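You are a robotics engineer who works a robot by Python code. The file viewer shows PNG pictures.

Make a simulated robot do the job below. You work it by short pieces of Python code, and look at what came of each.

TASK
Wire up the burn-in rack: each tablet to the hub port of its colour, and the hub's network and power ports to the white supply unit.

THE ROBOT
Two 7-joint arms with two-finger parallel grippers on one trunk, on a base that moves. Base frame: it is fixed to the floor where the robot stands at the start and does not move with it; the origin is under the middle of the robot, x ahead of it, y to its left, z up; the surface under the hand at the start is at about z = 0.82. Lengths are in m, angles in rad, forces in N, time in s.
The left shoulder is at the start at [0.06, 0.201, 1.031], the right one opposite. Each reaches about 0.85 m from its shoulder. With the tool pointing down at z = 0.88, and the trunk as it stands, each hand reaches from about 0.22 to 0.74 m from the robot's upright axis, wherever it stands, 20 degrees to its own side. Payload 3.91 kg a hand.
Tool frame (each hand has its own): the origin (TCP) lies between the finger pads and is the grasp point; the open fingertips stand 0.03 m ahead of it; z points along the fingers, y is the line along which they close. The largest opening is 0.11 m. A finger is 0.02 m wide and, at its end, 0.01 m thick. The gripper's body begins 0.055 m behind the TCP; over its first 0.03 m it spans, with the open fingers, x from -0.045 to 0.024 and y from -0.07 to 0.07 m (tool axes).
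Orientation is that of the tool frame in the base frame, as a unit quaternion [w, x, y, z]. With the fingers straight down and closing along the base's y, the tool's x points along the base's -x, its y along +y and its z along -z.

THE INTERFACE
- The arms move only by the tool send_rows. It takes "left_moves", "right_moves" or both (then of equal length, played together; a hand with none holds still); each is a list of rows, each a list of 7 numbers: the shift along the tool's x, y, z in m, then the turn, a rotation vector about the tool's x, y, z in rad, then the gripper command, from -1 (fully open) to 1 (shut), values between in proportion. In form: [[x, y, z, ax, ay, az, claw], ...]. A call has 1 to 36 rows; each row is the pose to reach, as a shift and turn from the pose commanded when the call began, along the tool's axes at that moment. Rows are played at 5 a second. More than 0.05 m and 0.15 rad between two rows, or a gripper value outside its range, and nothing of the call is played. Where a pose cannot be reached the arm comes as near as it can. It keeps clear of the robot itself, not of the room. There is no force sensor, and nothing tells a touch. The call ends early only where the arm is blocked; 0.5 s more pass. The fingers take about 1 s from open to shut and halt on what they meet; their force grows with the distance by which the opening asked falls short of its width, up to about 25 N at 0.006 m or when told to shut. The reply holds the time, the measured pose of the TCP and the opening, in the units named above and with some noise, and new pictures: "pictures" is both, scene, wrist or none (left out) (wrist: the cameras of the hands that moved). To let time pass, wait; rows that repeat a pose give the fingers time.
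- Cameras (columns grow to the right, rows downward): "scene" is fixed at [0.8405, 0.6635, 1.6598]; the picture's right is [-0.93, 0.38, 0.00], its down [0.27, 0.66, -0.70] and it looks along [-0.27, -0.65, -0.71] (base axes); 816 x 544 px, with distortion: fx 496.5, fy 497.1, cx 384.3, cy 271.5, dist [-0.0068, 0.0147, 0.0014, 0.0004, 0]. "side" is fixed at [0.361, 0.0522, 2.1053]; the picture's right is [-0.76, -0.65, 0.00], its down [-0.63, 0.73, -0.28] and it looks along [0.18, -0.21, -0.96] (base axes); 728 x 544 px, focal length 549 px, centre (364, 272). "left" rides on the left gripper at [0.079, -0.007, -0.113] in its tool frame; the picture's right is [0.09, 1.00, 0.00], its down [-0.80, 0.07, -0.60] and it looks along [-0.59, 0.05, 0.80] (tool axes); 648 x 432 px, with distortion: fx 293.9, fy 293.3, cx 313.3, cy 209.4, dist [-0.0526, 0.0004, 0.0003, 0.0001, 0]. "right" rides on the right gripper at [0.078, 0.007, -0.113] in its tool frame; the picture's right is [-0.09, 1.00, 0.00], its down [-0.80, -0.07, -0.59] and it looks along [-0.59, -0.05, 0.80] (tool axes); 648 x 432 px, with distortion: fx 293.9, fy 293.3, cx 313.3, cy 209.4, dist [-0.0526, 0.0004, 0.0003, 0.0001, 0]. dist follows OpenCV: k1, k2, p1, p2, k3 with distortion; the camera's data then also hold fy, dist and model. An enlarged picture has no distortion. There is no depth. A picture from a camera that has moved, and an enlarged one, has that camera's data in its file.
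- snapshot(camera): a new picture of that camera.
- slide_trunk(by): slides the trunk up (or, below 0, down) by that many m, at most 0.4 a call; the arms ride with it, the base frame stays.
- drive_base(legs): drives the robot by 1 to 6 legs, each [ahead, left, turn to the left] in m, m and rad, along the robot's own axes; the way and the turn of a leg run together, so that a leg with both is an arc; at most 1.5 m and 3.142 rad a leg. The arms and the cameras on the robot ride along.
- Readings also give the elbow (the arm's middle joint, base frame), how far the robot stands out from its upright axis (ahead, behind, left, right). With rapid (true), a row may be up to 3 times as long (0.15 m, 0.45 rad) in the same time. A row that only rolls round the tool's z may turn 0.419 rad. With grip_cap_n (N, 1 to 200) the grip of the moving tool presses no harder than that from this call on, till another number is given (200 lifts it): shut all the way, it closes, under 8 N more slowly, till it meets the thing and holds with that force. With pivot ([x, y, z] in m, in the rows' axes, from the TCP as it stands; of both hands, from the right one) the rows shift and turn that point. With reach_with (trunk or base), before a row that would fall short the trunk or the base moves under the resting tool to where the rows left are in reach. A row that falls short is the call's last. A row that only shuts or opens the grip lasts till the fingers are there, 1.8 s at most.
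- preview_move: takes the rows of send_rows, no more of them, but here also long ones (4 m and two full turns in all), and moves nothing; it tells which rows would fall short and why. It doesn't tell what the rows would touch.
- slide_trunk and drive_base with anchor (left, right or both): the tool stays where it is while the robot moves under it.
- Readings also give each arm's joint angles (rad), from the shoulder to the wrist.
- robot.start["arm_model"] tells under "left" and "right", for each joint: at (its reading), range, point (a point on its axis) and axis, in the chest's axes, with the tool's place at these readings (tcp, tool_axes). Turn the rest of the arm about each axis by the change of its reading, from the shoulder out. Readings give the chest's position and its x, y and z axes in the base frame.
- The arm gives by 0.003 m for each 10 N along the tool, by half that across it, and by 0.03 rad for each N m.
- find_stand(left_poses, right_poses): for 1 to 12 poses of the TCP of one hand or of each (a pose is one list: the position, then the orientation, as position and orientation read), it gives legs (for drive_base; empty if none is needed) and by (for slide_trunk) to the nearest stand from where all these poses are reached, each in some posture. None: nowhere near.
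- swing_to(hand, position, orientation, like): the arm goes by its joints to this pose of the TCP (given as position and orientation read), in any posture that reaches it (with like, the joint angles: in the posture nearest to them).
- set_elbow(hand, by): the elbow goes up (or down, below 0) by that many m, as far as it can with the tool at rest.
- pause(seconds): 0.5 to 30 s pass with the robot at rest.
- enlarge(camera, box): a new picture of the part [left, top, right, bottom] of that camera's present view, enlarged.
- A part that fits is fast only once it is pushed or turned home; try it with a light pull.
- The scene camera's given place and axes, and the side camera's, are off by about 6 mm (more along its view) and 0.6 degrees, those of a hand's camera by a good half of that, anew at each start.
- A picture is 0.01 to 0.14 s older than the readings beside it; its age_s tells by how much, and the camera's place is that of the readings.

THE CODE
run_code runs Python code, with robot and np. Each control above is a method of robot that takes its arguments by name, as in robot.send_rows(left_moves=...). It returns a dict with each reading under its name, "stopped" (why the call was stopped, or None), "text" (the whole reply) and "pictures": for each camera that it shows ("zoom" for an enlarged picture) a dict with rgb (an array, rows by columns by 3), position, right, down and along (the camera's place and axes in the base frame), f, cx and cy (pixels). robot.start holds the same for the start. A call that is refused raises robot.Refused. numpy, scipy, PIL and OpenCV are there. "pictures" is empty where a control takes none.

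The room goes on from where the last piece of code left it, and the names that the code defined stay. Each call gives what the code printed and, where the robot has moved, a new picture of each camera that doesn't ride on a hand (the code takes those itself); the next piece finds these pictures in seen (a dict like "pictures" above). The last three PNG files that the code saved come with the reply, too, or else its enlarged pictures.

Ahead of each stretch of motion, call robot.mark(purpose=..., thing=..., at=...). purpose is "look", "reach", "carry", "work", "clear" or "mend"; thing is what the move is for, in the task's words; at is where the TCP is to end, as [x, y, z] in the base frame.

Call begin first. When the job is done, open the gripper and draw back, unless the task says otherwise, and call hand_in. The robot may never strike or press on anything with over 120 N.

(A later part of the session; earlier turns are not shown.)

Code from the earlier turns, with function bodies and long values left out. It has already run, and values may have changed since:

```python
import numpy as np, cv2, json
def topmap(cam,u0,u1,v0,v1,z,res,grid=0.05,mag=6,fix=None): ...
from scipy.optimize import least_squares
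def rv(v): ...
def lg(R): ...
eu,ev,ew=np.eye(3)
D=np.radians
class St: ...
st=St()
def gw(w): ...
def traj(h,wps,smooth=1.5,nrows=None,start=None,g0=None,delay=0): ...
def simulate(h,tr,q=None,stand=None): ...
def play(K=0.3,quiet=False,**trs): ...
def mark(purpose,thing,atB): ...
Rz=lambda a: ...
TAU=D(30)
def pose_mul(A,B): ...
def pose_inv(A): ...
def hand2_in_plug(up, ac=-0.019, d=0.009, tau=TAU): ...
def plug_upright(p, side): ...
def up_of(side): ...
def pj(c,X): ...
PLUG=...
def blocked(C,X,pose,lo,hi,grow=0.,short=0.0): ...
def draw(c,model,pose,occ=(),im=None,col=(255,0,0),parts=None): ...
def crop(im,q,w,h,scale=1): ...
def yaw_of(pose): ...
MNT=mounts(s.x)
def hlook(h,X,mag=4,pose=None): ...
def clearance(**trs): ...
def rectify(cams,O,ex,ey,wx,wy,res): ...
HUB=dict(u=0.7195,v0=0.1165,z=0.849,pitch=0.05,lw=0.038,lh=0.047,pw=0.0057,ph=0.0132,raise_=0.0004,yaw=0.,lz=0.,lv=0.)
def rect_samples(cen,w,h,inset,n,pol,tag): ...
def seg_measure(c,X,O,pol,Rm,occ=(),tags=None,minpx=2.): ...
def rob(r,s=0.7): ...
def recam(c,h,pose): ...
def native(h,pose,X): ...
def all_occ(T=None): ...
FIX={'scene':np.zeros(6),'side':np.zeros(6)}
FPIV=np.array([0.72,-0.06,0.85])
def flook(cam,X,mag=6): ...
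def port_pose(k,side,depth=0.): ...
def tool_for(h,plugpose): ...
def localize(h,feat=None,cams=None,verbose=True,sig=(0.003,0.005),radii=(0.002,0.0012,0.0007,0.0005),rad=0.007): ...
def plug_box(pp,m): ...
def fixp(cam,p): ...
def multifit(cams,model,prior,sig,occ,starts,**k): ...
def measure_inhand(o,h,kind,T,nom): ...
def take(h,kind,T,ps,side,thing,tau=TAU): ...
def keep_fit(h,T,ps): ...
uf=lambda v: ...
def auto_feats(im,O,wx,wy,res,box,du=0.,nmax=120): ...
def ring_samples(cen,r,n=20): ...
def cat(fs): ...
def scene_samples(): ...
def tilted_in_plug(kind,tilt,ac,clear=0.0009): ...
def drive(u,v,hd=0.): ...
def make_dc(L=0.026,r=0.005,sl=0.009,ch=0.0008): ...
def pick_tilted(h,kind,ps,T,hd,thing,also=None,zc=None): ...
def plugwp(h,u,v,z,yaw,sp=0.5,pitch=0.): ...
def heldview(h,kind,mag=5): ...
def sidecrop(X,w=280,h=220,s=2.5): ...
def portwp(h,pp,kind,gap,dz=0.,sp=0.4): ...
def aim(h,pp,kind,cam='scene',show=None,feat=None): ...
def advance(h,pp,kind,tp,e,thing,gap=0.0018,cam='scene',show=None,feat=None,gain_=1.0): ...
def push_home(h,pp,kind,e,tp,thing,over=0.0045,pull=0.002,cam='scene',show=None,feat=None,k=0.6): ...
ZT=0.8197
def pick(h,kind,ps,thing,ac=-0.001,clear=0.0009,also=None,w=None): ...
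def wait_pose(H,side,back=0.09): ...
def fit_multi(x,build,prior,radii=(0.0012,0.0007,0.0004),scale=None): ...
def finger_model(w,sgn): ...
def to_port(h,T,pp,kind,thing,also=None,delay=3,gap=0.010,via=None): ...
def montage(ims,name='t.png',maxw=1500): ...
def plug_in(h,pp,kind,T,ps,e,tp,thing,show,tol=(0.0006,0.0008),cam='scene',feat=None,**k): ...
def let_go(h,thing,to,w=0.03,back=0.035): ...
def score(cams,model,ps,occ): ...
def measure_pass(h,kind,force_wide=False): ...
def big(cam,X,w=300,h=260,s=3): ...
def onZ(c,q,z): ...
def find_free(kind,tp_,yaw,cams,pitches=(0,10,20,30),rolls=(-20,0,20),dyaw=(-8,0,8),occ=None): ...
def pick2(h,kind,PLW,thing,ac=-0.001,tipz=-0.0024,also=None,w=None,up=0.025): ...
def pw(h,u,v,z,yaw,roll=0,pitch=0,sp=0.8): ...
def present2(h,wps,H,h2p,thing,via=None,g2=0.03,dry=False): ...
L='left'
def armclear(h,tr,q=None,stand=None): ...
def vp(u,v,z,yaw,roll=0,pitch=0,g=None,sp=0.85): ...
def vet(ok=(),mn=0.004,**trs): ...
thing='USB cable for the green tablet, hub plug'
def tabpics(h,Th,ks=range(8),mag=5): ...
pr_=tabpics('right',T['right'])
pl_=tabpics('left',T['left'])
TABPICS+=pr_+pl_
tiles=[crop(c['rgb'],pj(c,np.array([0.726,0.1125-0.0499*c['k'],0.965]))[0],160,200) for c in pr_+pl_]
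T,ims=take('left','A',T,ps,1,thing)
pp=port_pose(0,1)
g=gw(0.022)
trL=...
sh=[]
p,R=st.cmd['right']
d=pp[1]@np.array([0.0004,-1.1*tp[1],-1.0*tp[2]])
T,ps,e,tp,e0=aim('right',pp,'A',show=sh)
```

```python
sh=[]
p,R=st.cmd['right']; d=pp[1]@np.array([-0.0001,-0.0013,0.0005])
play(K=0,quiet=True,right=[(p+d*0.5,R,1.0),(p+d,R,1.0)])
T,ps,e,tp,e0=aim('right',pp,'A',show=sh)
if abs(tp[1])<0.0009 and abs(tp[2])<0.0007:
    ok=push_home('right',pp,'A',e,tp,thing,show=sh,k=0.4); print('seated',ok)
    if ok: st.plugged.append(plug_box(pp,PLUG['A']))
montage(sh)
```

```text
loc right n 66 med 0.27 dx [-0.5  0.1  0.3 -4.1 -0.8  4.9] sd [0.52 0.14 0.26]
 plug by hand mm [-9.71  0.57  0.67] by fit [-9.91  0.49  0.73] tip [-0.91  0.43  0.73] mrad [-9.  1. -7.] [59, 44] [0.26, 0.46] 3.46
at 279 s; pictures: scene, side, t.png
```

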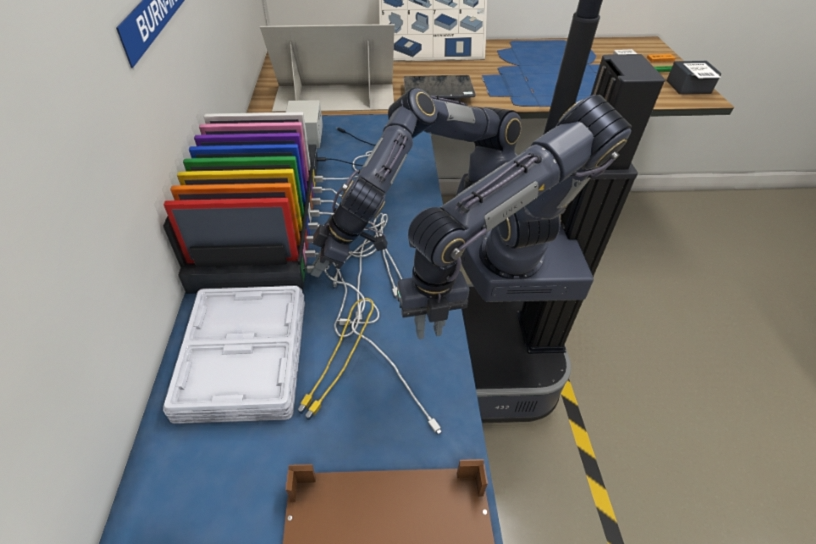

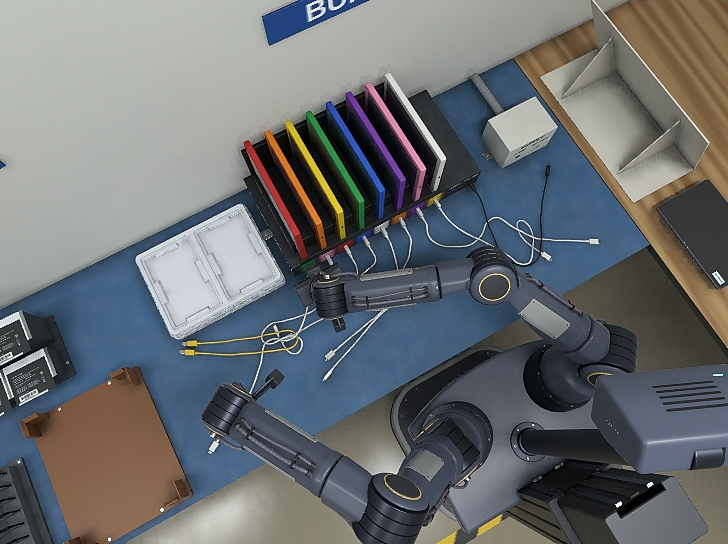

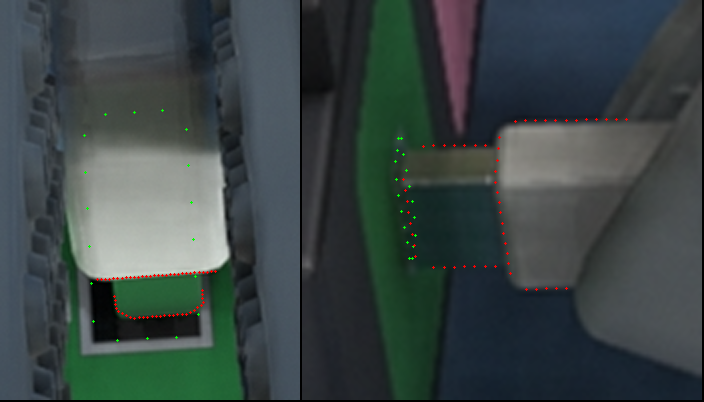

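```python
sh=[]
ok=push_home('right',pp,'A',e,tp,thing,show=sh,k=0.6); print('seated',ok)
if ok: st.plugged.append(plug_box(pp,PLUG['A']))
montage(sh)
```

```text
loc right n 91 med 0.23 dx [-5.6 -0.   0.8 -4.3  8.8  4.8] sd [0.3  0.09 0.14]
 pushed: by hand [-0.37 -0.04  0.12] width 0.0069
 loc right n 74 med 0.17 dx [ 1.  -0.1  0.6 -0.2 -6.1  8.6] sd [0.33 0.1  0.15]
 plug by hand mm [-0.41  0.02  0.05] by fit [-0.51 -0.04  0.57] tip [ 8.49 -0.14  0.63] mrad [ -6.  -6. -11.] [39, 31] [0.24, 0.36] 3.84
seated True
at 281 s; pictures: scene, side, t.png
```

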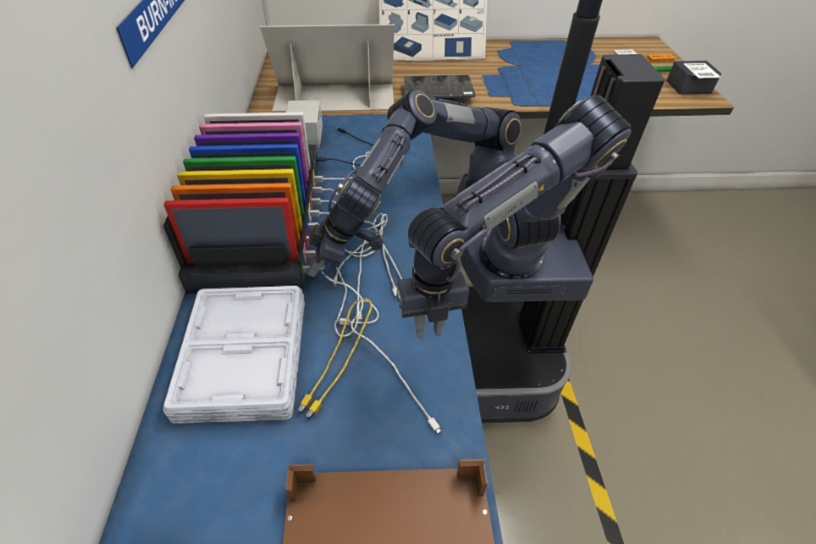

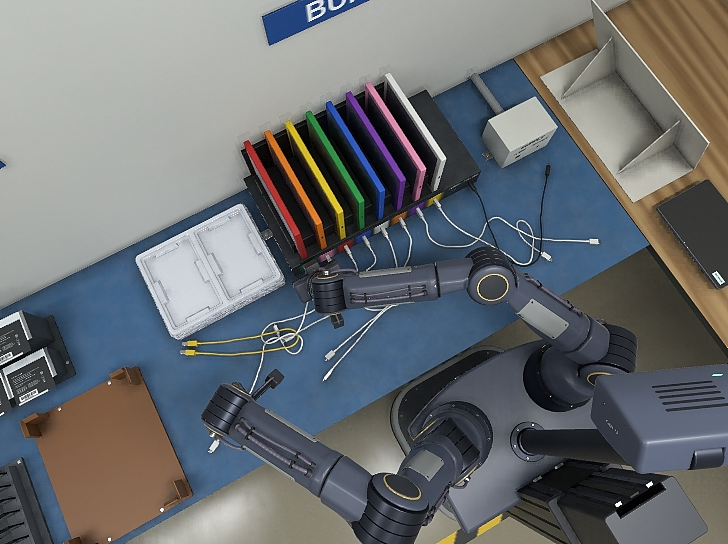

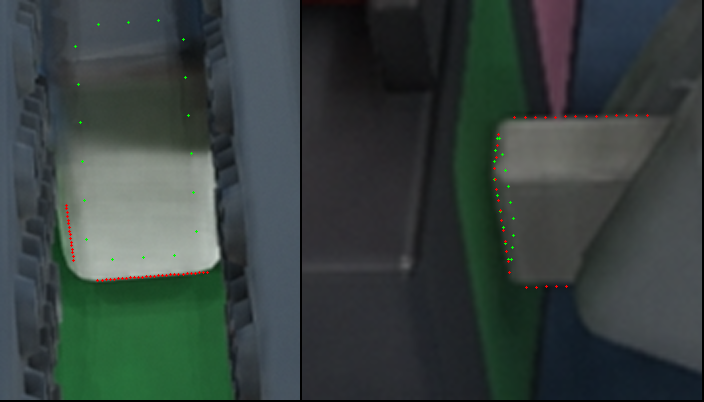

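```python
a=tabpics('right',localize('right',verbose=False)); TABPICS+=a; print([c['k'] for c in a])
Hw=plug_upright([0.58,-0.16,0.985],1)
trR=let_go('right',thing,[wait_pose(Hw,1,0.06)]); st.held.pop('right',None); st.held.pop('left',None)
assert vet(right=trR)
play(K=0,right=trR)
montage([topmap('side',0.40,0.76,-0.15,0.53,ZT+0.004,0.0005,fix=fixp),big('scene',[0.62,0.13,ZT],500,500,1.6),hlook('right',[0.726,-0.14,0.93],1.01)['rgb']],maxw=1500)
```

```text
[]
  {'right': (11, 0.0, 0.65, 0.19, array([-0.17,  0.26,  0.91,  1.77, -0.86,  1.35,  1.23]))} {'r:table': (0.0255, 0), 'r:hub': (0.0093, 0), 'r:tablets': (0.0235, 0)} {'right': {}} every row is in reach
t=284.6 right at [ 0.516  -0.1593  1.0559] err mm [-2.8  0.7  1.2] mrad [-3.3  0.5  2.4] w 0.0299 q [-0.16  0.27  0.94  1.77 -0.86  1.36  1.25]
at 285 s; pictures: scene, side, t.png
```

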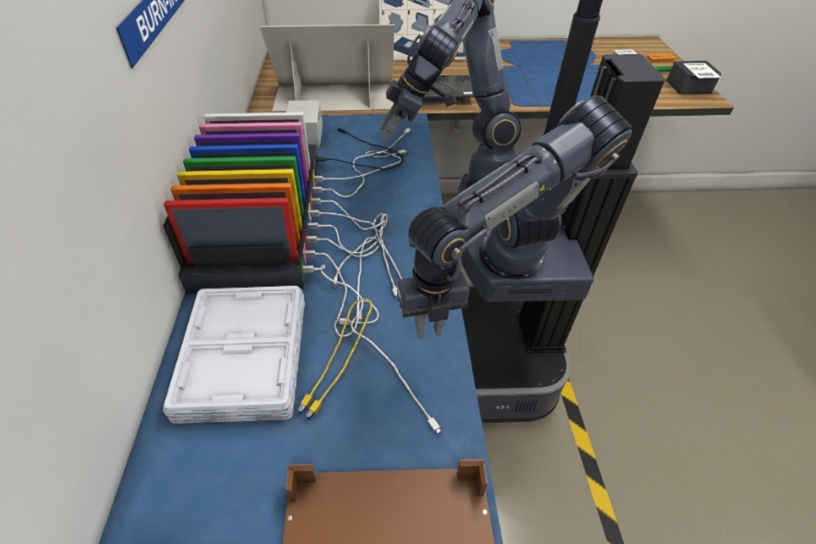

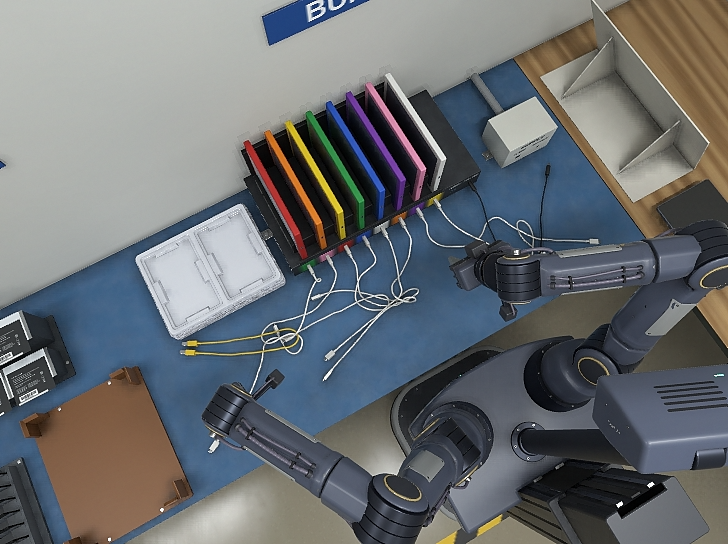

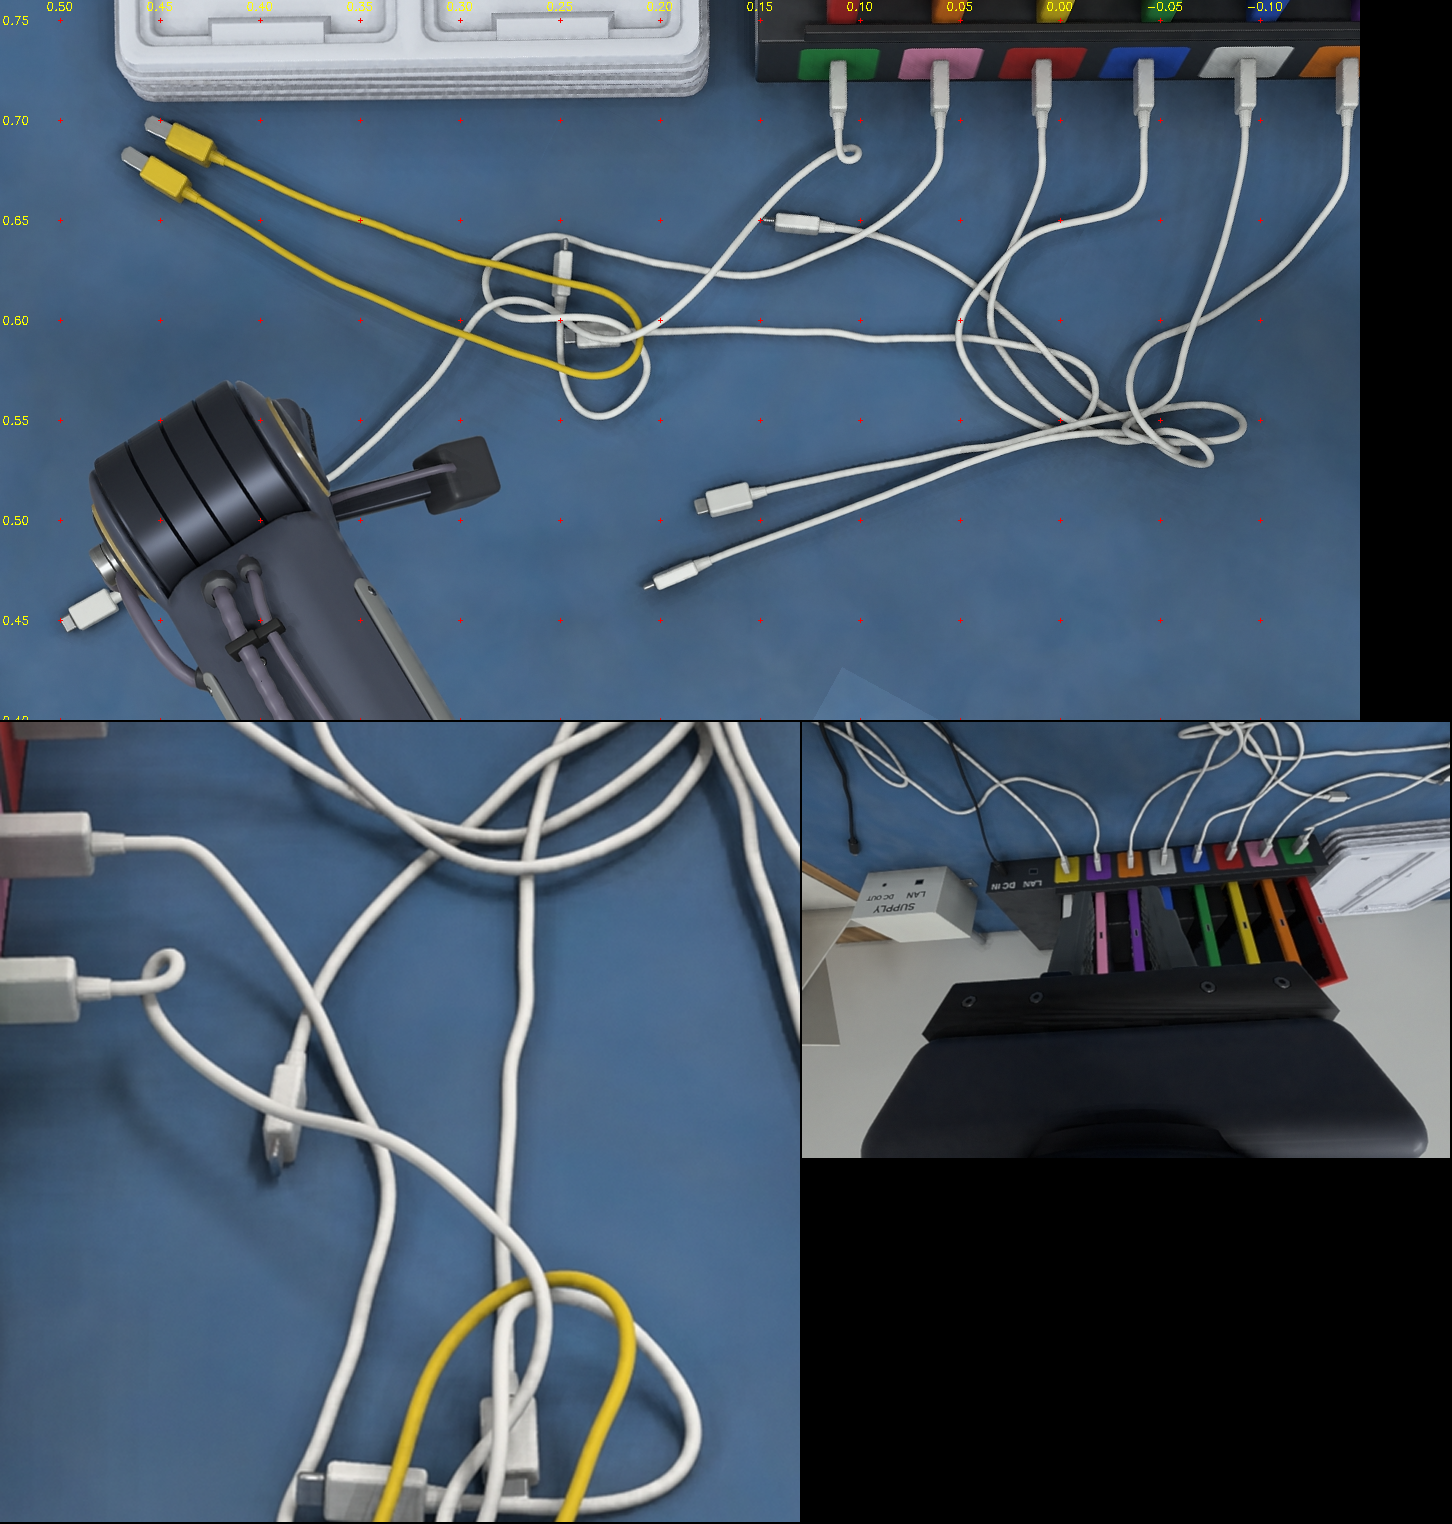

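```python
Tr=localize('right'); a=tabpics('right',Tr,mag=6); TABPICS+=a; print([c['k'] for c in a])
print(HUB); print(FIX, FPIV)
def tabO(k,u=0.726,z=0.965): return np.array([u,0.1125-0.0499*k,z])
FT=[]
for k in range(8):
    for cam in ('scene','side'):
        c=flook(cam,tabO(k)); c['k']=k; c['h']=cam; FT.append(c)
tiles=[]
for c in a+FT[0::2]+FT[1::2]:
    im=rectify([c],tabO(c['k']),-ev,-ew,0.018,0.024,0.0001); cv2.drawMarker(im,(90,120),(255,0,0),cv2.MARKER_CROSS,9,1); tiles.append(im)
montage(tiles,maxw=182*8)
```

```text
loc right n 346 med 0.24 dx [-2.4  0.1  0.1 -1.1  0.4  6.5] sd [0.44 0.25 0.49]
[0, 1, 2, 3, 5, 6]
{'u': 0.7206932860888953, 'v0': 0.11253395238497205, 'z': 0.8499871117574964, 'pitch': 0.0499, 'lw': 0.03808993573786184, 'lh': 0.047479600940745846, 'pw': 0.005475152364734389, 'ph': 0.01312724692747738, 'raise_': 0.0003723857702925871, 'yaw': 0.005598774829415578, 'lz': -0.00048688354993836787, 'lv': -8.851034676701952e-05}
{'scene': array([ 0.006 , -0.0056, -0.0124,  0.0069, -0.0041,  0.0033]), 'side': array([ 0.0051, -0.0002, -0.0063,  0.0011, -0.0013, -0.0012])} [ 0.72 -0.06  0.85]
at 285 s; pictures: t.png
```

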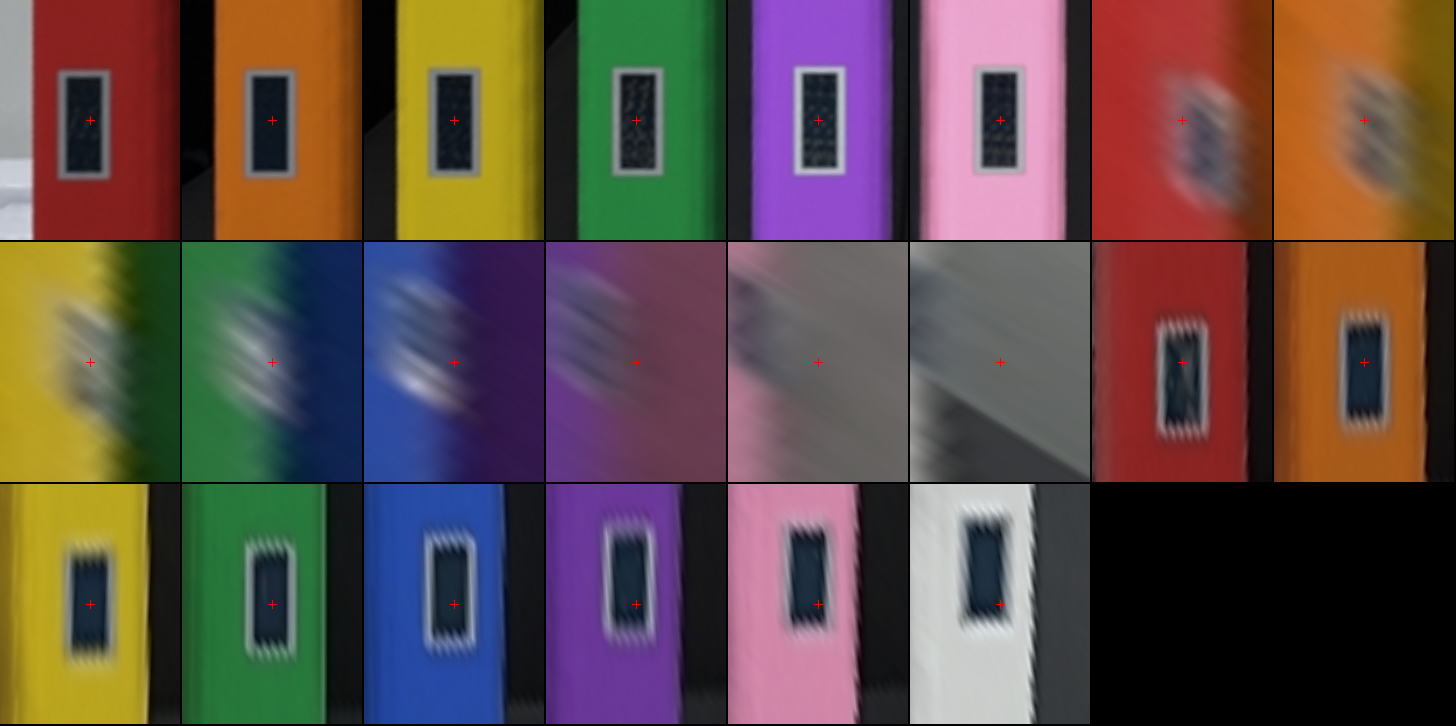

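```python
TAB=dict(u=0.7262,v0=0.1125,z=0.965,pitch=0.0499,pw=0.0036,ph=0.0094)
def tab_center(k,Tb=None):
    Tb=Tb or TAB; v=Tb['v0']-k*Tb['pitch']; return np.array([Tb['u']-HUB['yaw']*(v+0.06),v,Tb['z']])
def tab_samples(Tb=None,ks=range(8)):
    Tb=Tb or TAB; out=[rect_samples(tab_center(k,Tb),Tb['pw'],Tb['ph'],0.0008,(4,8),1,'tport') for k in ks]
    return cat(out)
keys=['u','v0','z','pitch','pw','ph']
cams=[c for c in TABPICS if c['h']=='right']+FT[1::2]
for Rm in (0.0012,0.0006,0.0004):
    data=[]
    for c in cams:
        X,O,pol,tg=tab_samples(TAB,[c['k']]); i,N,Q,w=seg_measure(c,X,O,pol,Rm); data.append((c,i,N,Q,w))
    def res(x,split=False):
        Tb=dict(zip(keys,x)); r=[]
        for c,i,N,Q,w in data:
            X=tab_samples(Tb,[c['k']])[0]; sc=c['f']/np.linalg.norm(X[0]-c['C']); r.append(((pj(c,X[i])-Q)*N).sum(1)*w/sc/0.0002)
        return r if split else rob(np.concatenate(r))
    s=least_squares(res,[TAB[k] for k in keys],x_scale=1e-3); TAB=dict(zip(keys,s.x))
print({k:round(v*1e3,2) for k,v in TAB.items()})
tiles=[]
for c in cams+FT[0::2]+[c for c in TABPICS if c['h']=='left']:
    im=rectify([c],tab_center(c['k']),-ev,-ew,0.012,0.018,0.0001); cv2.rectangle(im,(42,43),(78,137),(255,0,0),1); cv2.putText(im,c['h'][:2]+str(c['k']),(2,12),0,0.45,(255,255,255),1); tiles.append(im)
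montage(tiles,maxw=122*10)
```

```text
{'u': np.float64(726.46), 'v0': np.float64(112.61), 'z': np.float64(964.75), 'pitch': np.float64(49.92), 'pw': np.float64(3.48), 'ph': np.float64(9.46)}
at 285 s; pictures: t.png
```

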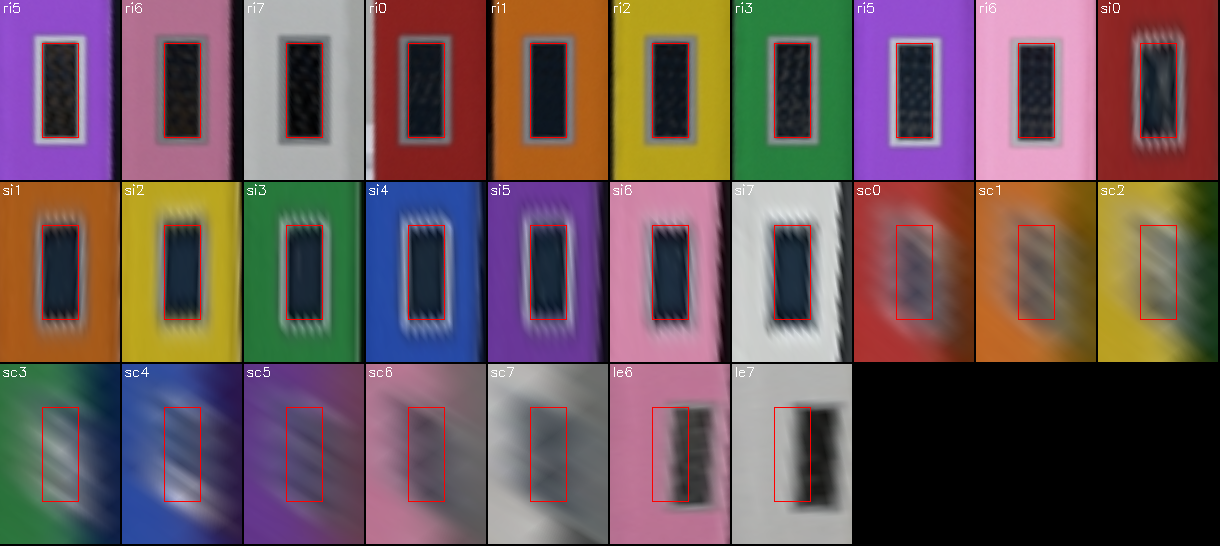

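```python
def tab_pose(k,side):
    c=tab_center(k); Hh=plug_upright(c+np.array([0.00037,0,0]),side); return (Hh[0],rv([0,0,HUB['yaw']])@Hh[1])
tp3=np.array([0.6505,0.149,ZT+0.004])
cs=[flook('side',tp3-[0,0.015,0]),flook('scene',tp3-[0,0.015,0])]
p3=find_free('C',tp3,85,cs,pitches=(0,10,20),rolls=(70,90,110),dyaw=(-5,0,5))
tp5=np.array([0.4665,0.208,ZT+0.006])
cs5=[flook('side',tp5-[0,0.015,0])]
p5c=find_free('C',tp5,111,cs5,pitches=(0,8),rolls=(75,90,105),dyaw=(0,))
montage([crop(draw(c,PLUG['C'],p3),pj(c,p3[0]-p3[1][:,0]*0.01)[0],200,200,3) for c in cs]+[crop(draw(c,PLUG['C'],p5c),pj(c,p5c[0]-p5c[1][:,0]*0.01)[0],200,200,3) for c in cs5],maxw=1900)
```

```text
 3.56 [0.6484 0.1431 0.8264] yaw 84.5 pitch(down) 0.0 roll 87.9 [26, 28] [0.47, 0.51]
 3.53 [0.6485 0.1422 0.826 ] yaw 83.8 pitch(down) 3.6 roll 87.7 [25, 28] [0.33, 0.54]
 3.47 [0.6484 0.1423 0.8262] yaw 84.0 pitch(down) 2.1 roll 88.0 [25, 29] [0.33, 0.62]
 1.78 [0.4686 0.202  0.8266] yaw 111.3 pitch(down) 8.0 roll 89.0 [26] [0.21]
 1.78 [0.4685 0.202  0.8266] yaw 111.3 pitch(down) 8.0 roll 89.3 [26] [0.13]
 1.74 [0.4682 0.2034 0.8253] yaw 111.5 pitch(down) 2.6 roll 89.0 [29] [0.26]
at 285 s; pictures: t.png
```

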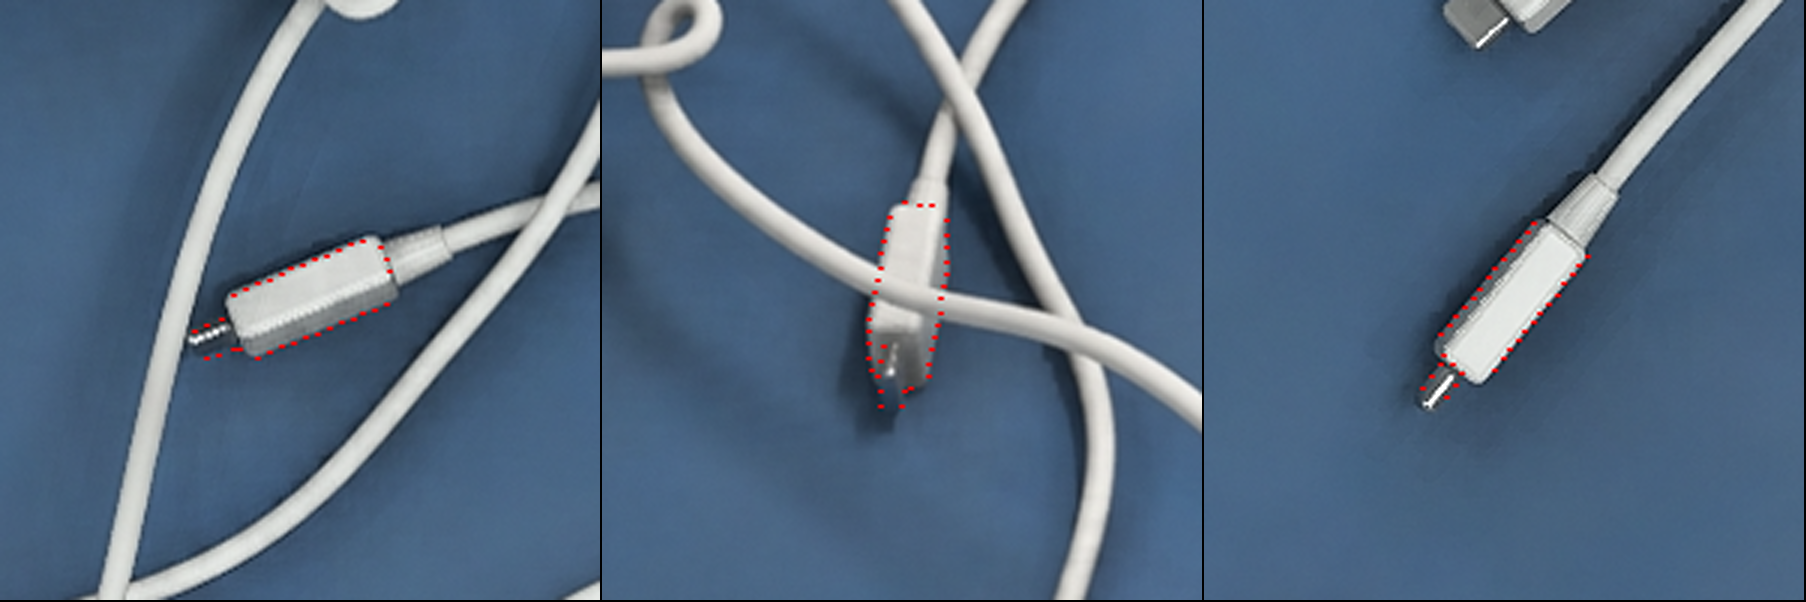

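```python
def edge_pose(u,v,yaw,z=None,pitch=0,side=1,kind='C'):
    return (np.array([u,v,ZT+PLUG[kind]['w']/2 if z is None else z]),Rz(yaw)@rv([0,D(pitch),0])@plug_upright([0,0,0],side)[1])
def edge_in_plug(kind='C',side=1,ac=-0.014,clear=0.0008,tau=TAU):
    d=(PLUG[kind]['w']/2-clear-0.0092*np.sin(tau))/np.cos(tau); return hand2_in_plug(up_of(side),ac,d,tau)
he=edge_in_plug(); P3=edge_pose(0.6484,0.1425,84); pk=pose_mul(P3,he)
thing='USB cable for the red tablet, tablet plug'
mid=pose_mul(edge_pose(0.57,0.235,92,0.925),edge_in_plug(tau=D(18)))
trL=traj('left',[(mid[0],mid[1],gw(0.016)),(pk[0]-pk[1][:,2]*0.06+[-0.008,0.01,0.005],pk[1],None,0.8),(pk[0]-pk[1][:,2]*0.035,pk[1],None,0.5)])
okv=vet(left=trL); print(okv)
trF=traj('left',[(pk[0],pk[1],None,0.3)],start=trL[-1][:2],g0=gw(0.016)); print(clearance(left=trF),simulate('left',trL+trF))
if okv:
    mark('reach',thing,pk[0]); play(K=0,left=trL)
    c=hlook('left',P3[0]-P3[1][:,0]*0.01,4)
    montage([draw(c,PLUG['C'],P3,all_occ()),hlook('left',P3[0],1.01)['rgb']])
```

```text
{'left': (12, 0.0, 0.33, 0.22, array([ 0.33,  0.73,  0.83,  1.63, -1.28,  1.64,  2.3 ]))} {'l:tablets': (0.0223, 11)} {'left': {'tablets': (0.028, 11)}} every row is in reach
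True
{'l:table': (0.0001, 4), 'l:hub': (0.0191, 4), 'l:tablets': (0.0205, 4)} {'rows': 17, 'err': np.float64(0.0), 'margin': np.float64(0.33), 'dq': np.float64(0.22), 'q': array([ 0.38,  0.76,  0.81,  1.66, -1.33,  1.58,  2.31])}
t=287.8 left at [0.643  0.0962 0.8794] err mm [-0.5 -0.4 -2. ] mrad [ 1.9  0.9 -3.2] w 0.0158 q [ 0.37  0.76  0.91  1.64 -1.32  1.69  2.31]
at 288 s; pictures: scene, side, t.png
```

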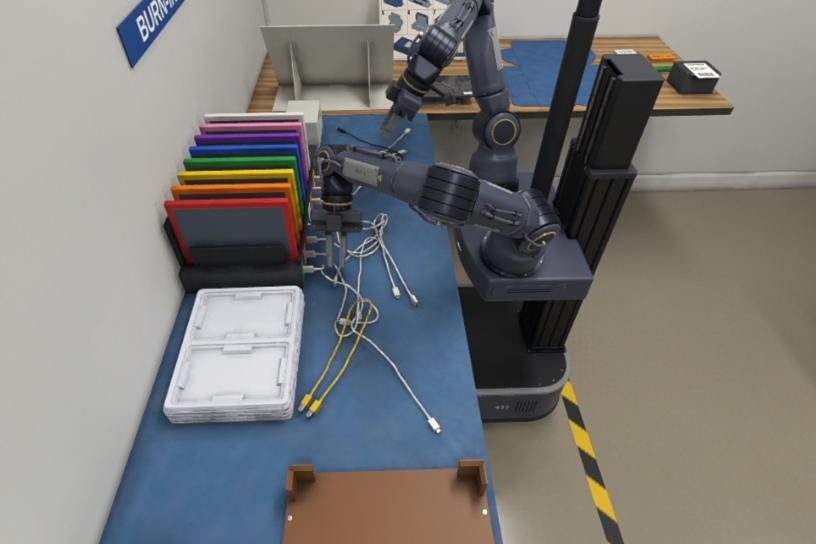

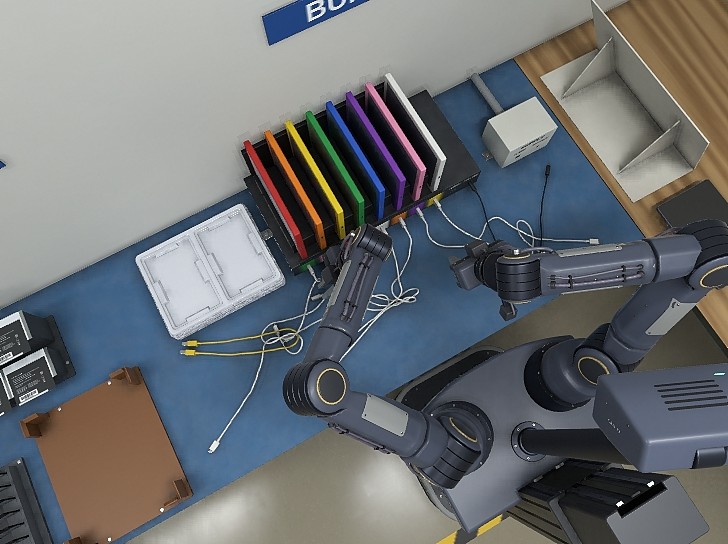

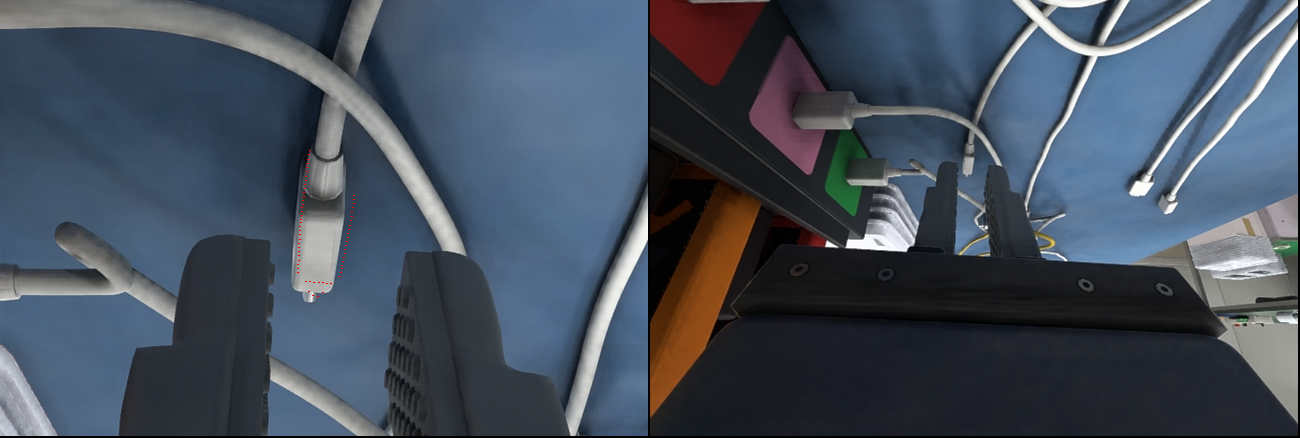

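```python
def hand_est(h,k=0.7):
    p,R=st.cmd[h]; return (p+k*(st.meas[h][0]-p),rv(0.5*lg(st.meas[h][1]@R.T))@R)
def see_edge(h,kind,guess,Th=None,rad=0.003,show=None,mag=5,sig=(0.003,0.0005,0.003,0.1,0.06,0.03)):
    m=PLUG[kind]; Th=Th or hand_est(h); occ=all_occ({**st.cmd,h:Th}); c=recam(hlook(h,guess[0]-guess[1][:,0]*0.01,mag),h,Th); c['step']=3
    ps,info=multifit([c],m,guess,list(sig),occ,[[a,0,b] for a in (-rad,0,rad) for b in (-rad/2,0,rad/2)],radii=(0.0012,0.0007,0.0004),wshell=1.0)
    d=pose_mul(pose_inv(guess),ps); print(' seen',np.round(ps[0],4),'off by',np.round(d[0]*1e3,1),'mrad',np.round(lg(d[1])*1e3),info['n'],info['med'],info['score'])
    if show is not None: show.append(crop(draw(c,m,ps,occ),[324,216],360,432))
    return ps
sh=[]
s3=see_edge('left','C',P3,show=sh)
P3b=edge_pose(s3[0][0],s3[0][1],yaw_of(s3)); pk=pose_mul(P3b,he); pk=(pk[0]+[0,0,0.0006],pk[1])
print(np.round((P3b[0]-P3[0])*1e3,1),yaw_of(s3))
assert np.linalg.norm(P3b[0]-P3[0])<0.003
play(K=0,left=traj('left',[(pk[0]-pk[1][:,2]*0.018,pk[1],None,0.4),(pk[0],pk[1],None,0.25)],smooth=1))
s3b=see_edge('left','C',P3b,show=sh,rad=0.002)
print(pose_mul(pose_inv(hand_est('left')),s3b)[0]*1e3,pose_inv(he)[0]*1e3)
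montage(sh+[big('scene',P3b[0],250,250,2.5)])
```

```text
seen [0.6491 0.1431 0.8257] off by [ 0.7 -0.  -0.6] mrad [  6. -11.   1.] [99] [0.18] 1.65
[0.7 0.6 0. ] 84.62891852246045
t=288.9 left at [0.6461 0.1119 0.8537] err mm [-0.3 -2.7  2. ] mrad [0.3 1.8 4.4] w 0.0162 q [ 0.42  0.79  0.89  1.65 -1.36  1.64  2.33]
 seen [0.6494 0.1454 0.8261] off by [ 2.3 -0.4 -0.1] mrad [  1.  -8. -18.] [111] [0.14] 1.91
[-14.9046  -0.2085  39.8227] [-12.1244   0.      36.3072]
at 289 s; pictures: scene, side, t.png
```

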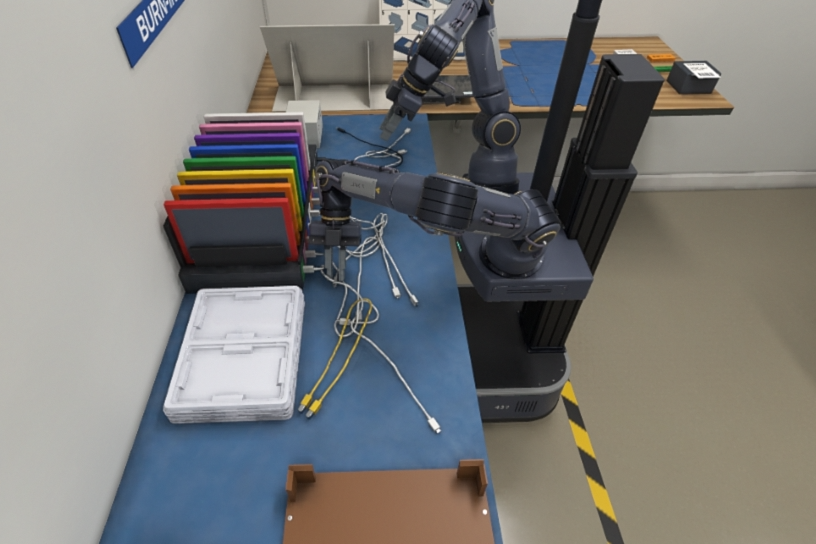

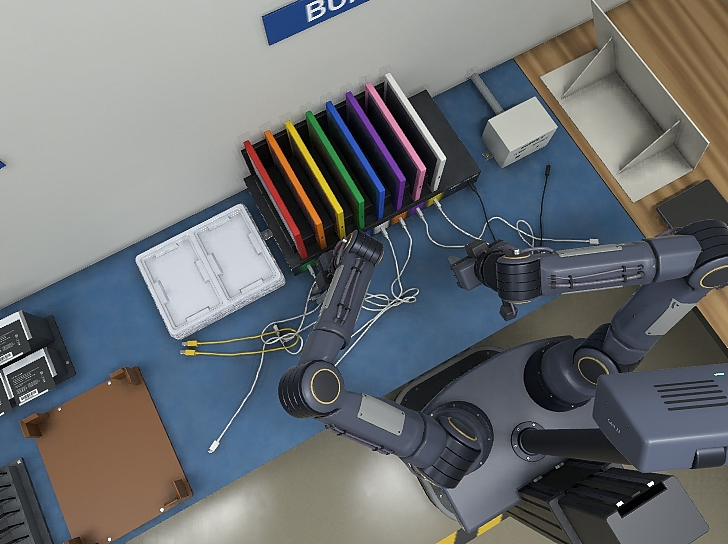

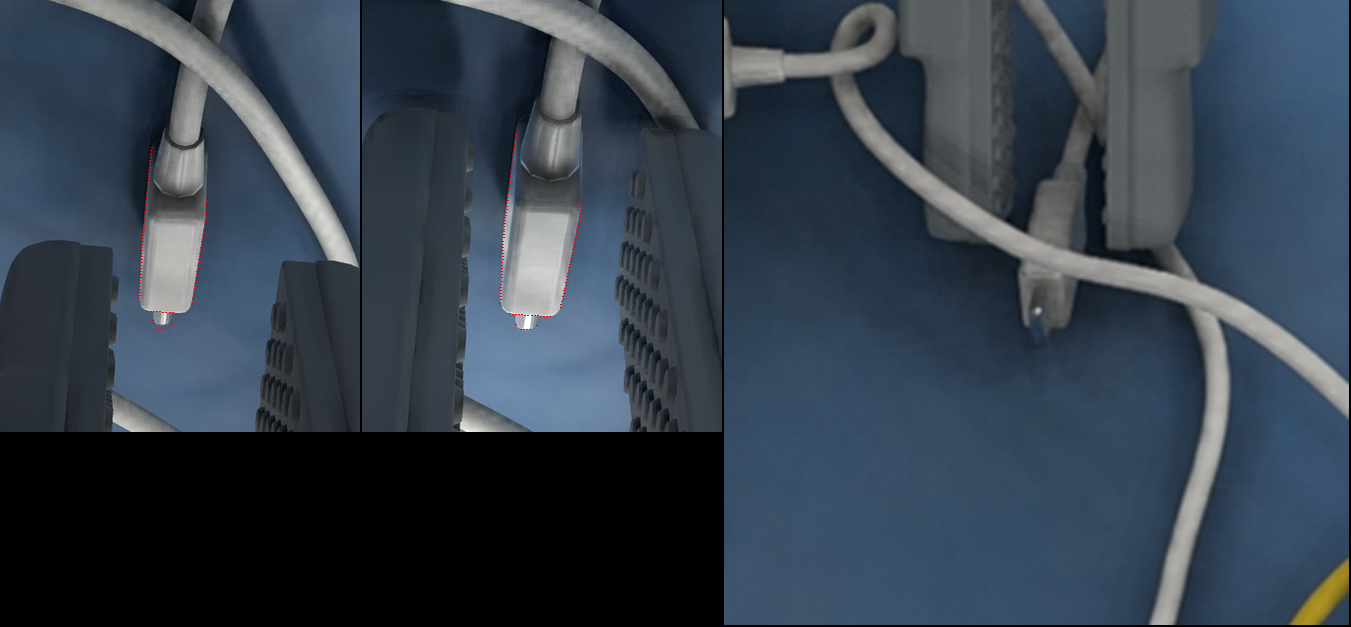

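```python
p,R=st.cmd['left']; ax=P3b[1][:,0]
play(K=0,left=[(p+ax*0.001+[0.0004,0,0.0004],R,gw(0.0105)),(p+ax*0.002+[0.0004,0,0],R,gw(0.0105)),(p+ax*0.002+[0.0004,0,-0.0006],R,gw(0.0105))])
sh=[]; s3b=see_edge('left','C',P3b,show=sh,rad=0.002)
print(pose_mul(pose_inv(hand_est('left')),s3b)[0]*1e3,pose_mul(pose_inv(st.meas['left']),P3b)[0]*1e3)
montage(sh+[big('scene',P3b[0],250,250,2.5)])
```

```text
t=290.0 left at [0.6468 0.1141 0.8525] err mm [-0.2 -2.5  1.4] mrad [-8.6  0.6  4.6] w 0.0111 q [ 0.43  0.79  0.89  1.65 -1.36  1.63  2.32]
 seen [0.6504 0.1458 0.8264] off by [ 2.8 -0.7 -1.1] mrad [ 58. -37. -57.] [62] [0.22] 1.78
[-14.3246  -0.7124  37.755 ] [-12.1328   0.335   37.6604]
at 290 s; pictures: scene, side, t.png
```

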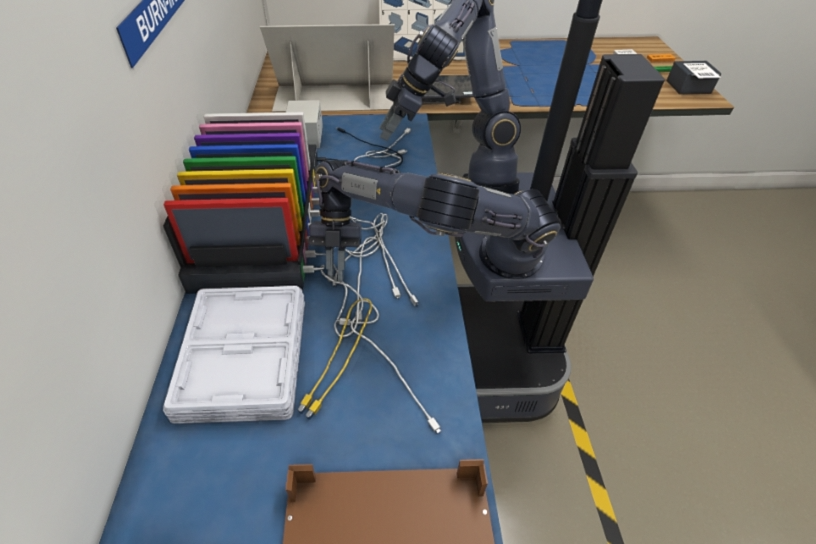

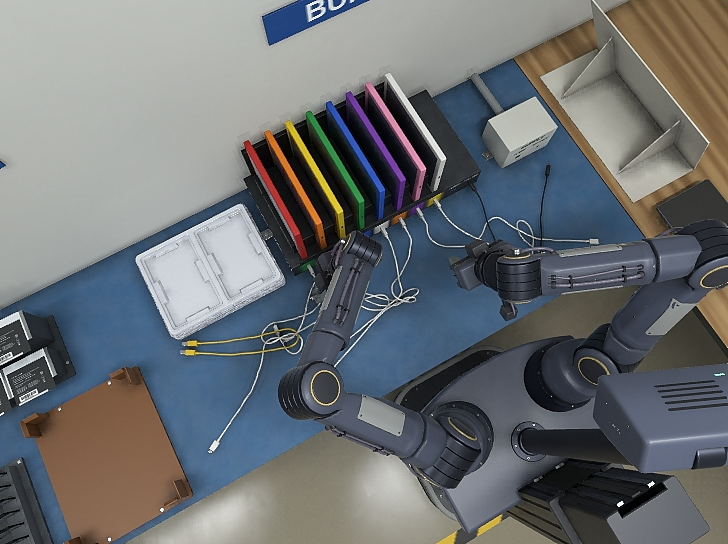

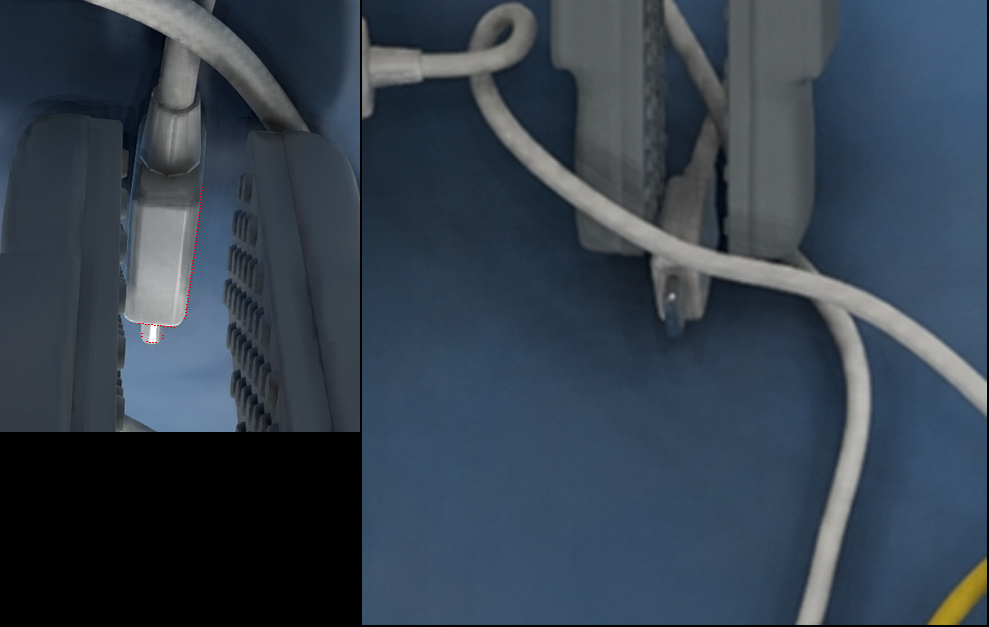

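```python
p,R=st.cmd['left']; play(K=0,left=[(p,R,1.0)])
def fit_held(h,kind,nom,show=None,rad=0.0015,cams=(),Th=None,sig=(0.002,0.002,0.0004,0.01,0.015,0.03)):
    m=PLUG[kind]; Th=Th or hand_est(h); occ=all_occ({**st.cmd,h:Th}); g=pose_mul(Th,nom); c=recam(hlook(h,g[0]-g[1][:,0]*0.008,6),h,Th); c['step']=2
    cs=[c]+[flook(k,g[0]) for k in cams]
    ps,info=multifit(cs,m,g,list(sig),occ,[[a,0,0] for a in (-rad*2,-rad,0,rad,2*rad)],radii=(0.0012,0.0007,0.0004),wshell=1.0)
    rel=pose_mul(pose_inv(Th),ps); print(' in tool',np.round(rel[0]*1e3,2),'mrad',np.round(lg(nom[1].T@rel[1])*1e3),info['n'],info['med'],info['score'],'w',st.w[h])
    st.held[h]=(np.array([rel[0][0],0,rel[0][2]]),nom[1])
    if show is not None: show.append(crop(draw(c,m,ps,occ),[324,216],300,432)); show+=[crop(draw(k,m,ps,occ),pj(k,ps[0])[0],120,144,3) for k in cs[1:]]
    return ps
sh=[]
ps=fit_held('left','C',(np.array([-0.013,0,0.0375]),pose_inv(he)[1]),show=sh,cams=('scene',))
def ew_(h,u,v,z,yaw,pitch=0,sp=0.7,side=1):
    w=tool_for(h,edge_pose(u,v,yaw,z,pitch,side)); return (w[0],w[1],None,sp)
pp=tab_pose(0,1)
via=[ew_(L,0.648,0.135,0.85,84,0,0.35),ew_(L,0.635,0.122,0.895,68),ew_(L,0.635,0.115,0.94,35),ew_(L,0.66,0.113,0.963,8)]
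tr=traj(L,via+[portwp(L,pp,'C',0.025,0,0.5),portwp(L,pp,'C',0.012,0,0.25)])
print(vet(left=tr))
montage(sh)
```

```text
t=290.8 left at [0.6448 0.114  0.8537] err mm [-2.2 -2.6  2.6] mrad [-0.9  7.5  4.8] w 0.0062 q [ 0.42  0.79  0.89  1.64 -1.36  1.64  2.32]
 in tool [-12.32   0.03  35.98] mrad [0. 4. 6.] [13, 14] [0.27, 0.78] 2.78 w 0.0062
  {'left': (21, 0.0, 0.35, 0.12, array([ 0.92,  0.59,  1.46,  1.65, -1.19,  1.22,  0.66]))} {'l:table': (0.0045, 0), 'l:hub': (0.0187, 0), 'l:tablets': (0.0173, 20)} {'left': {'tablets': (0.023, 0)}} every row is in reach
True
at 292 s; pictures: scene, side, t.png
```

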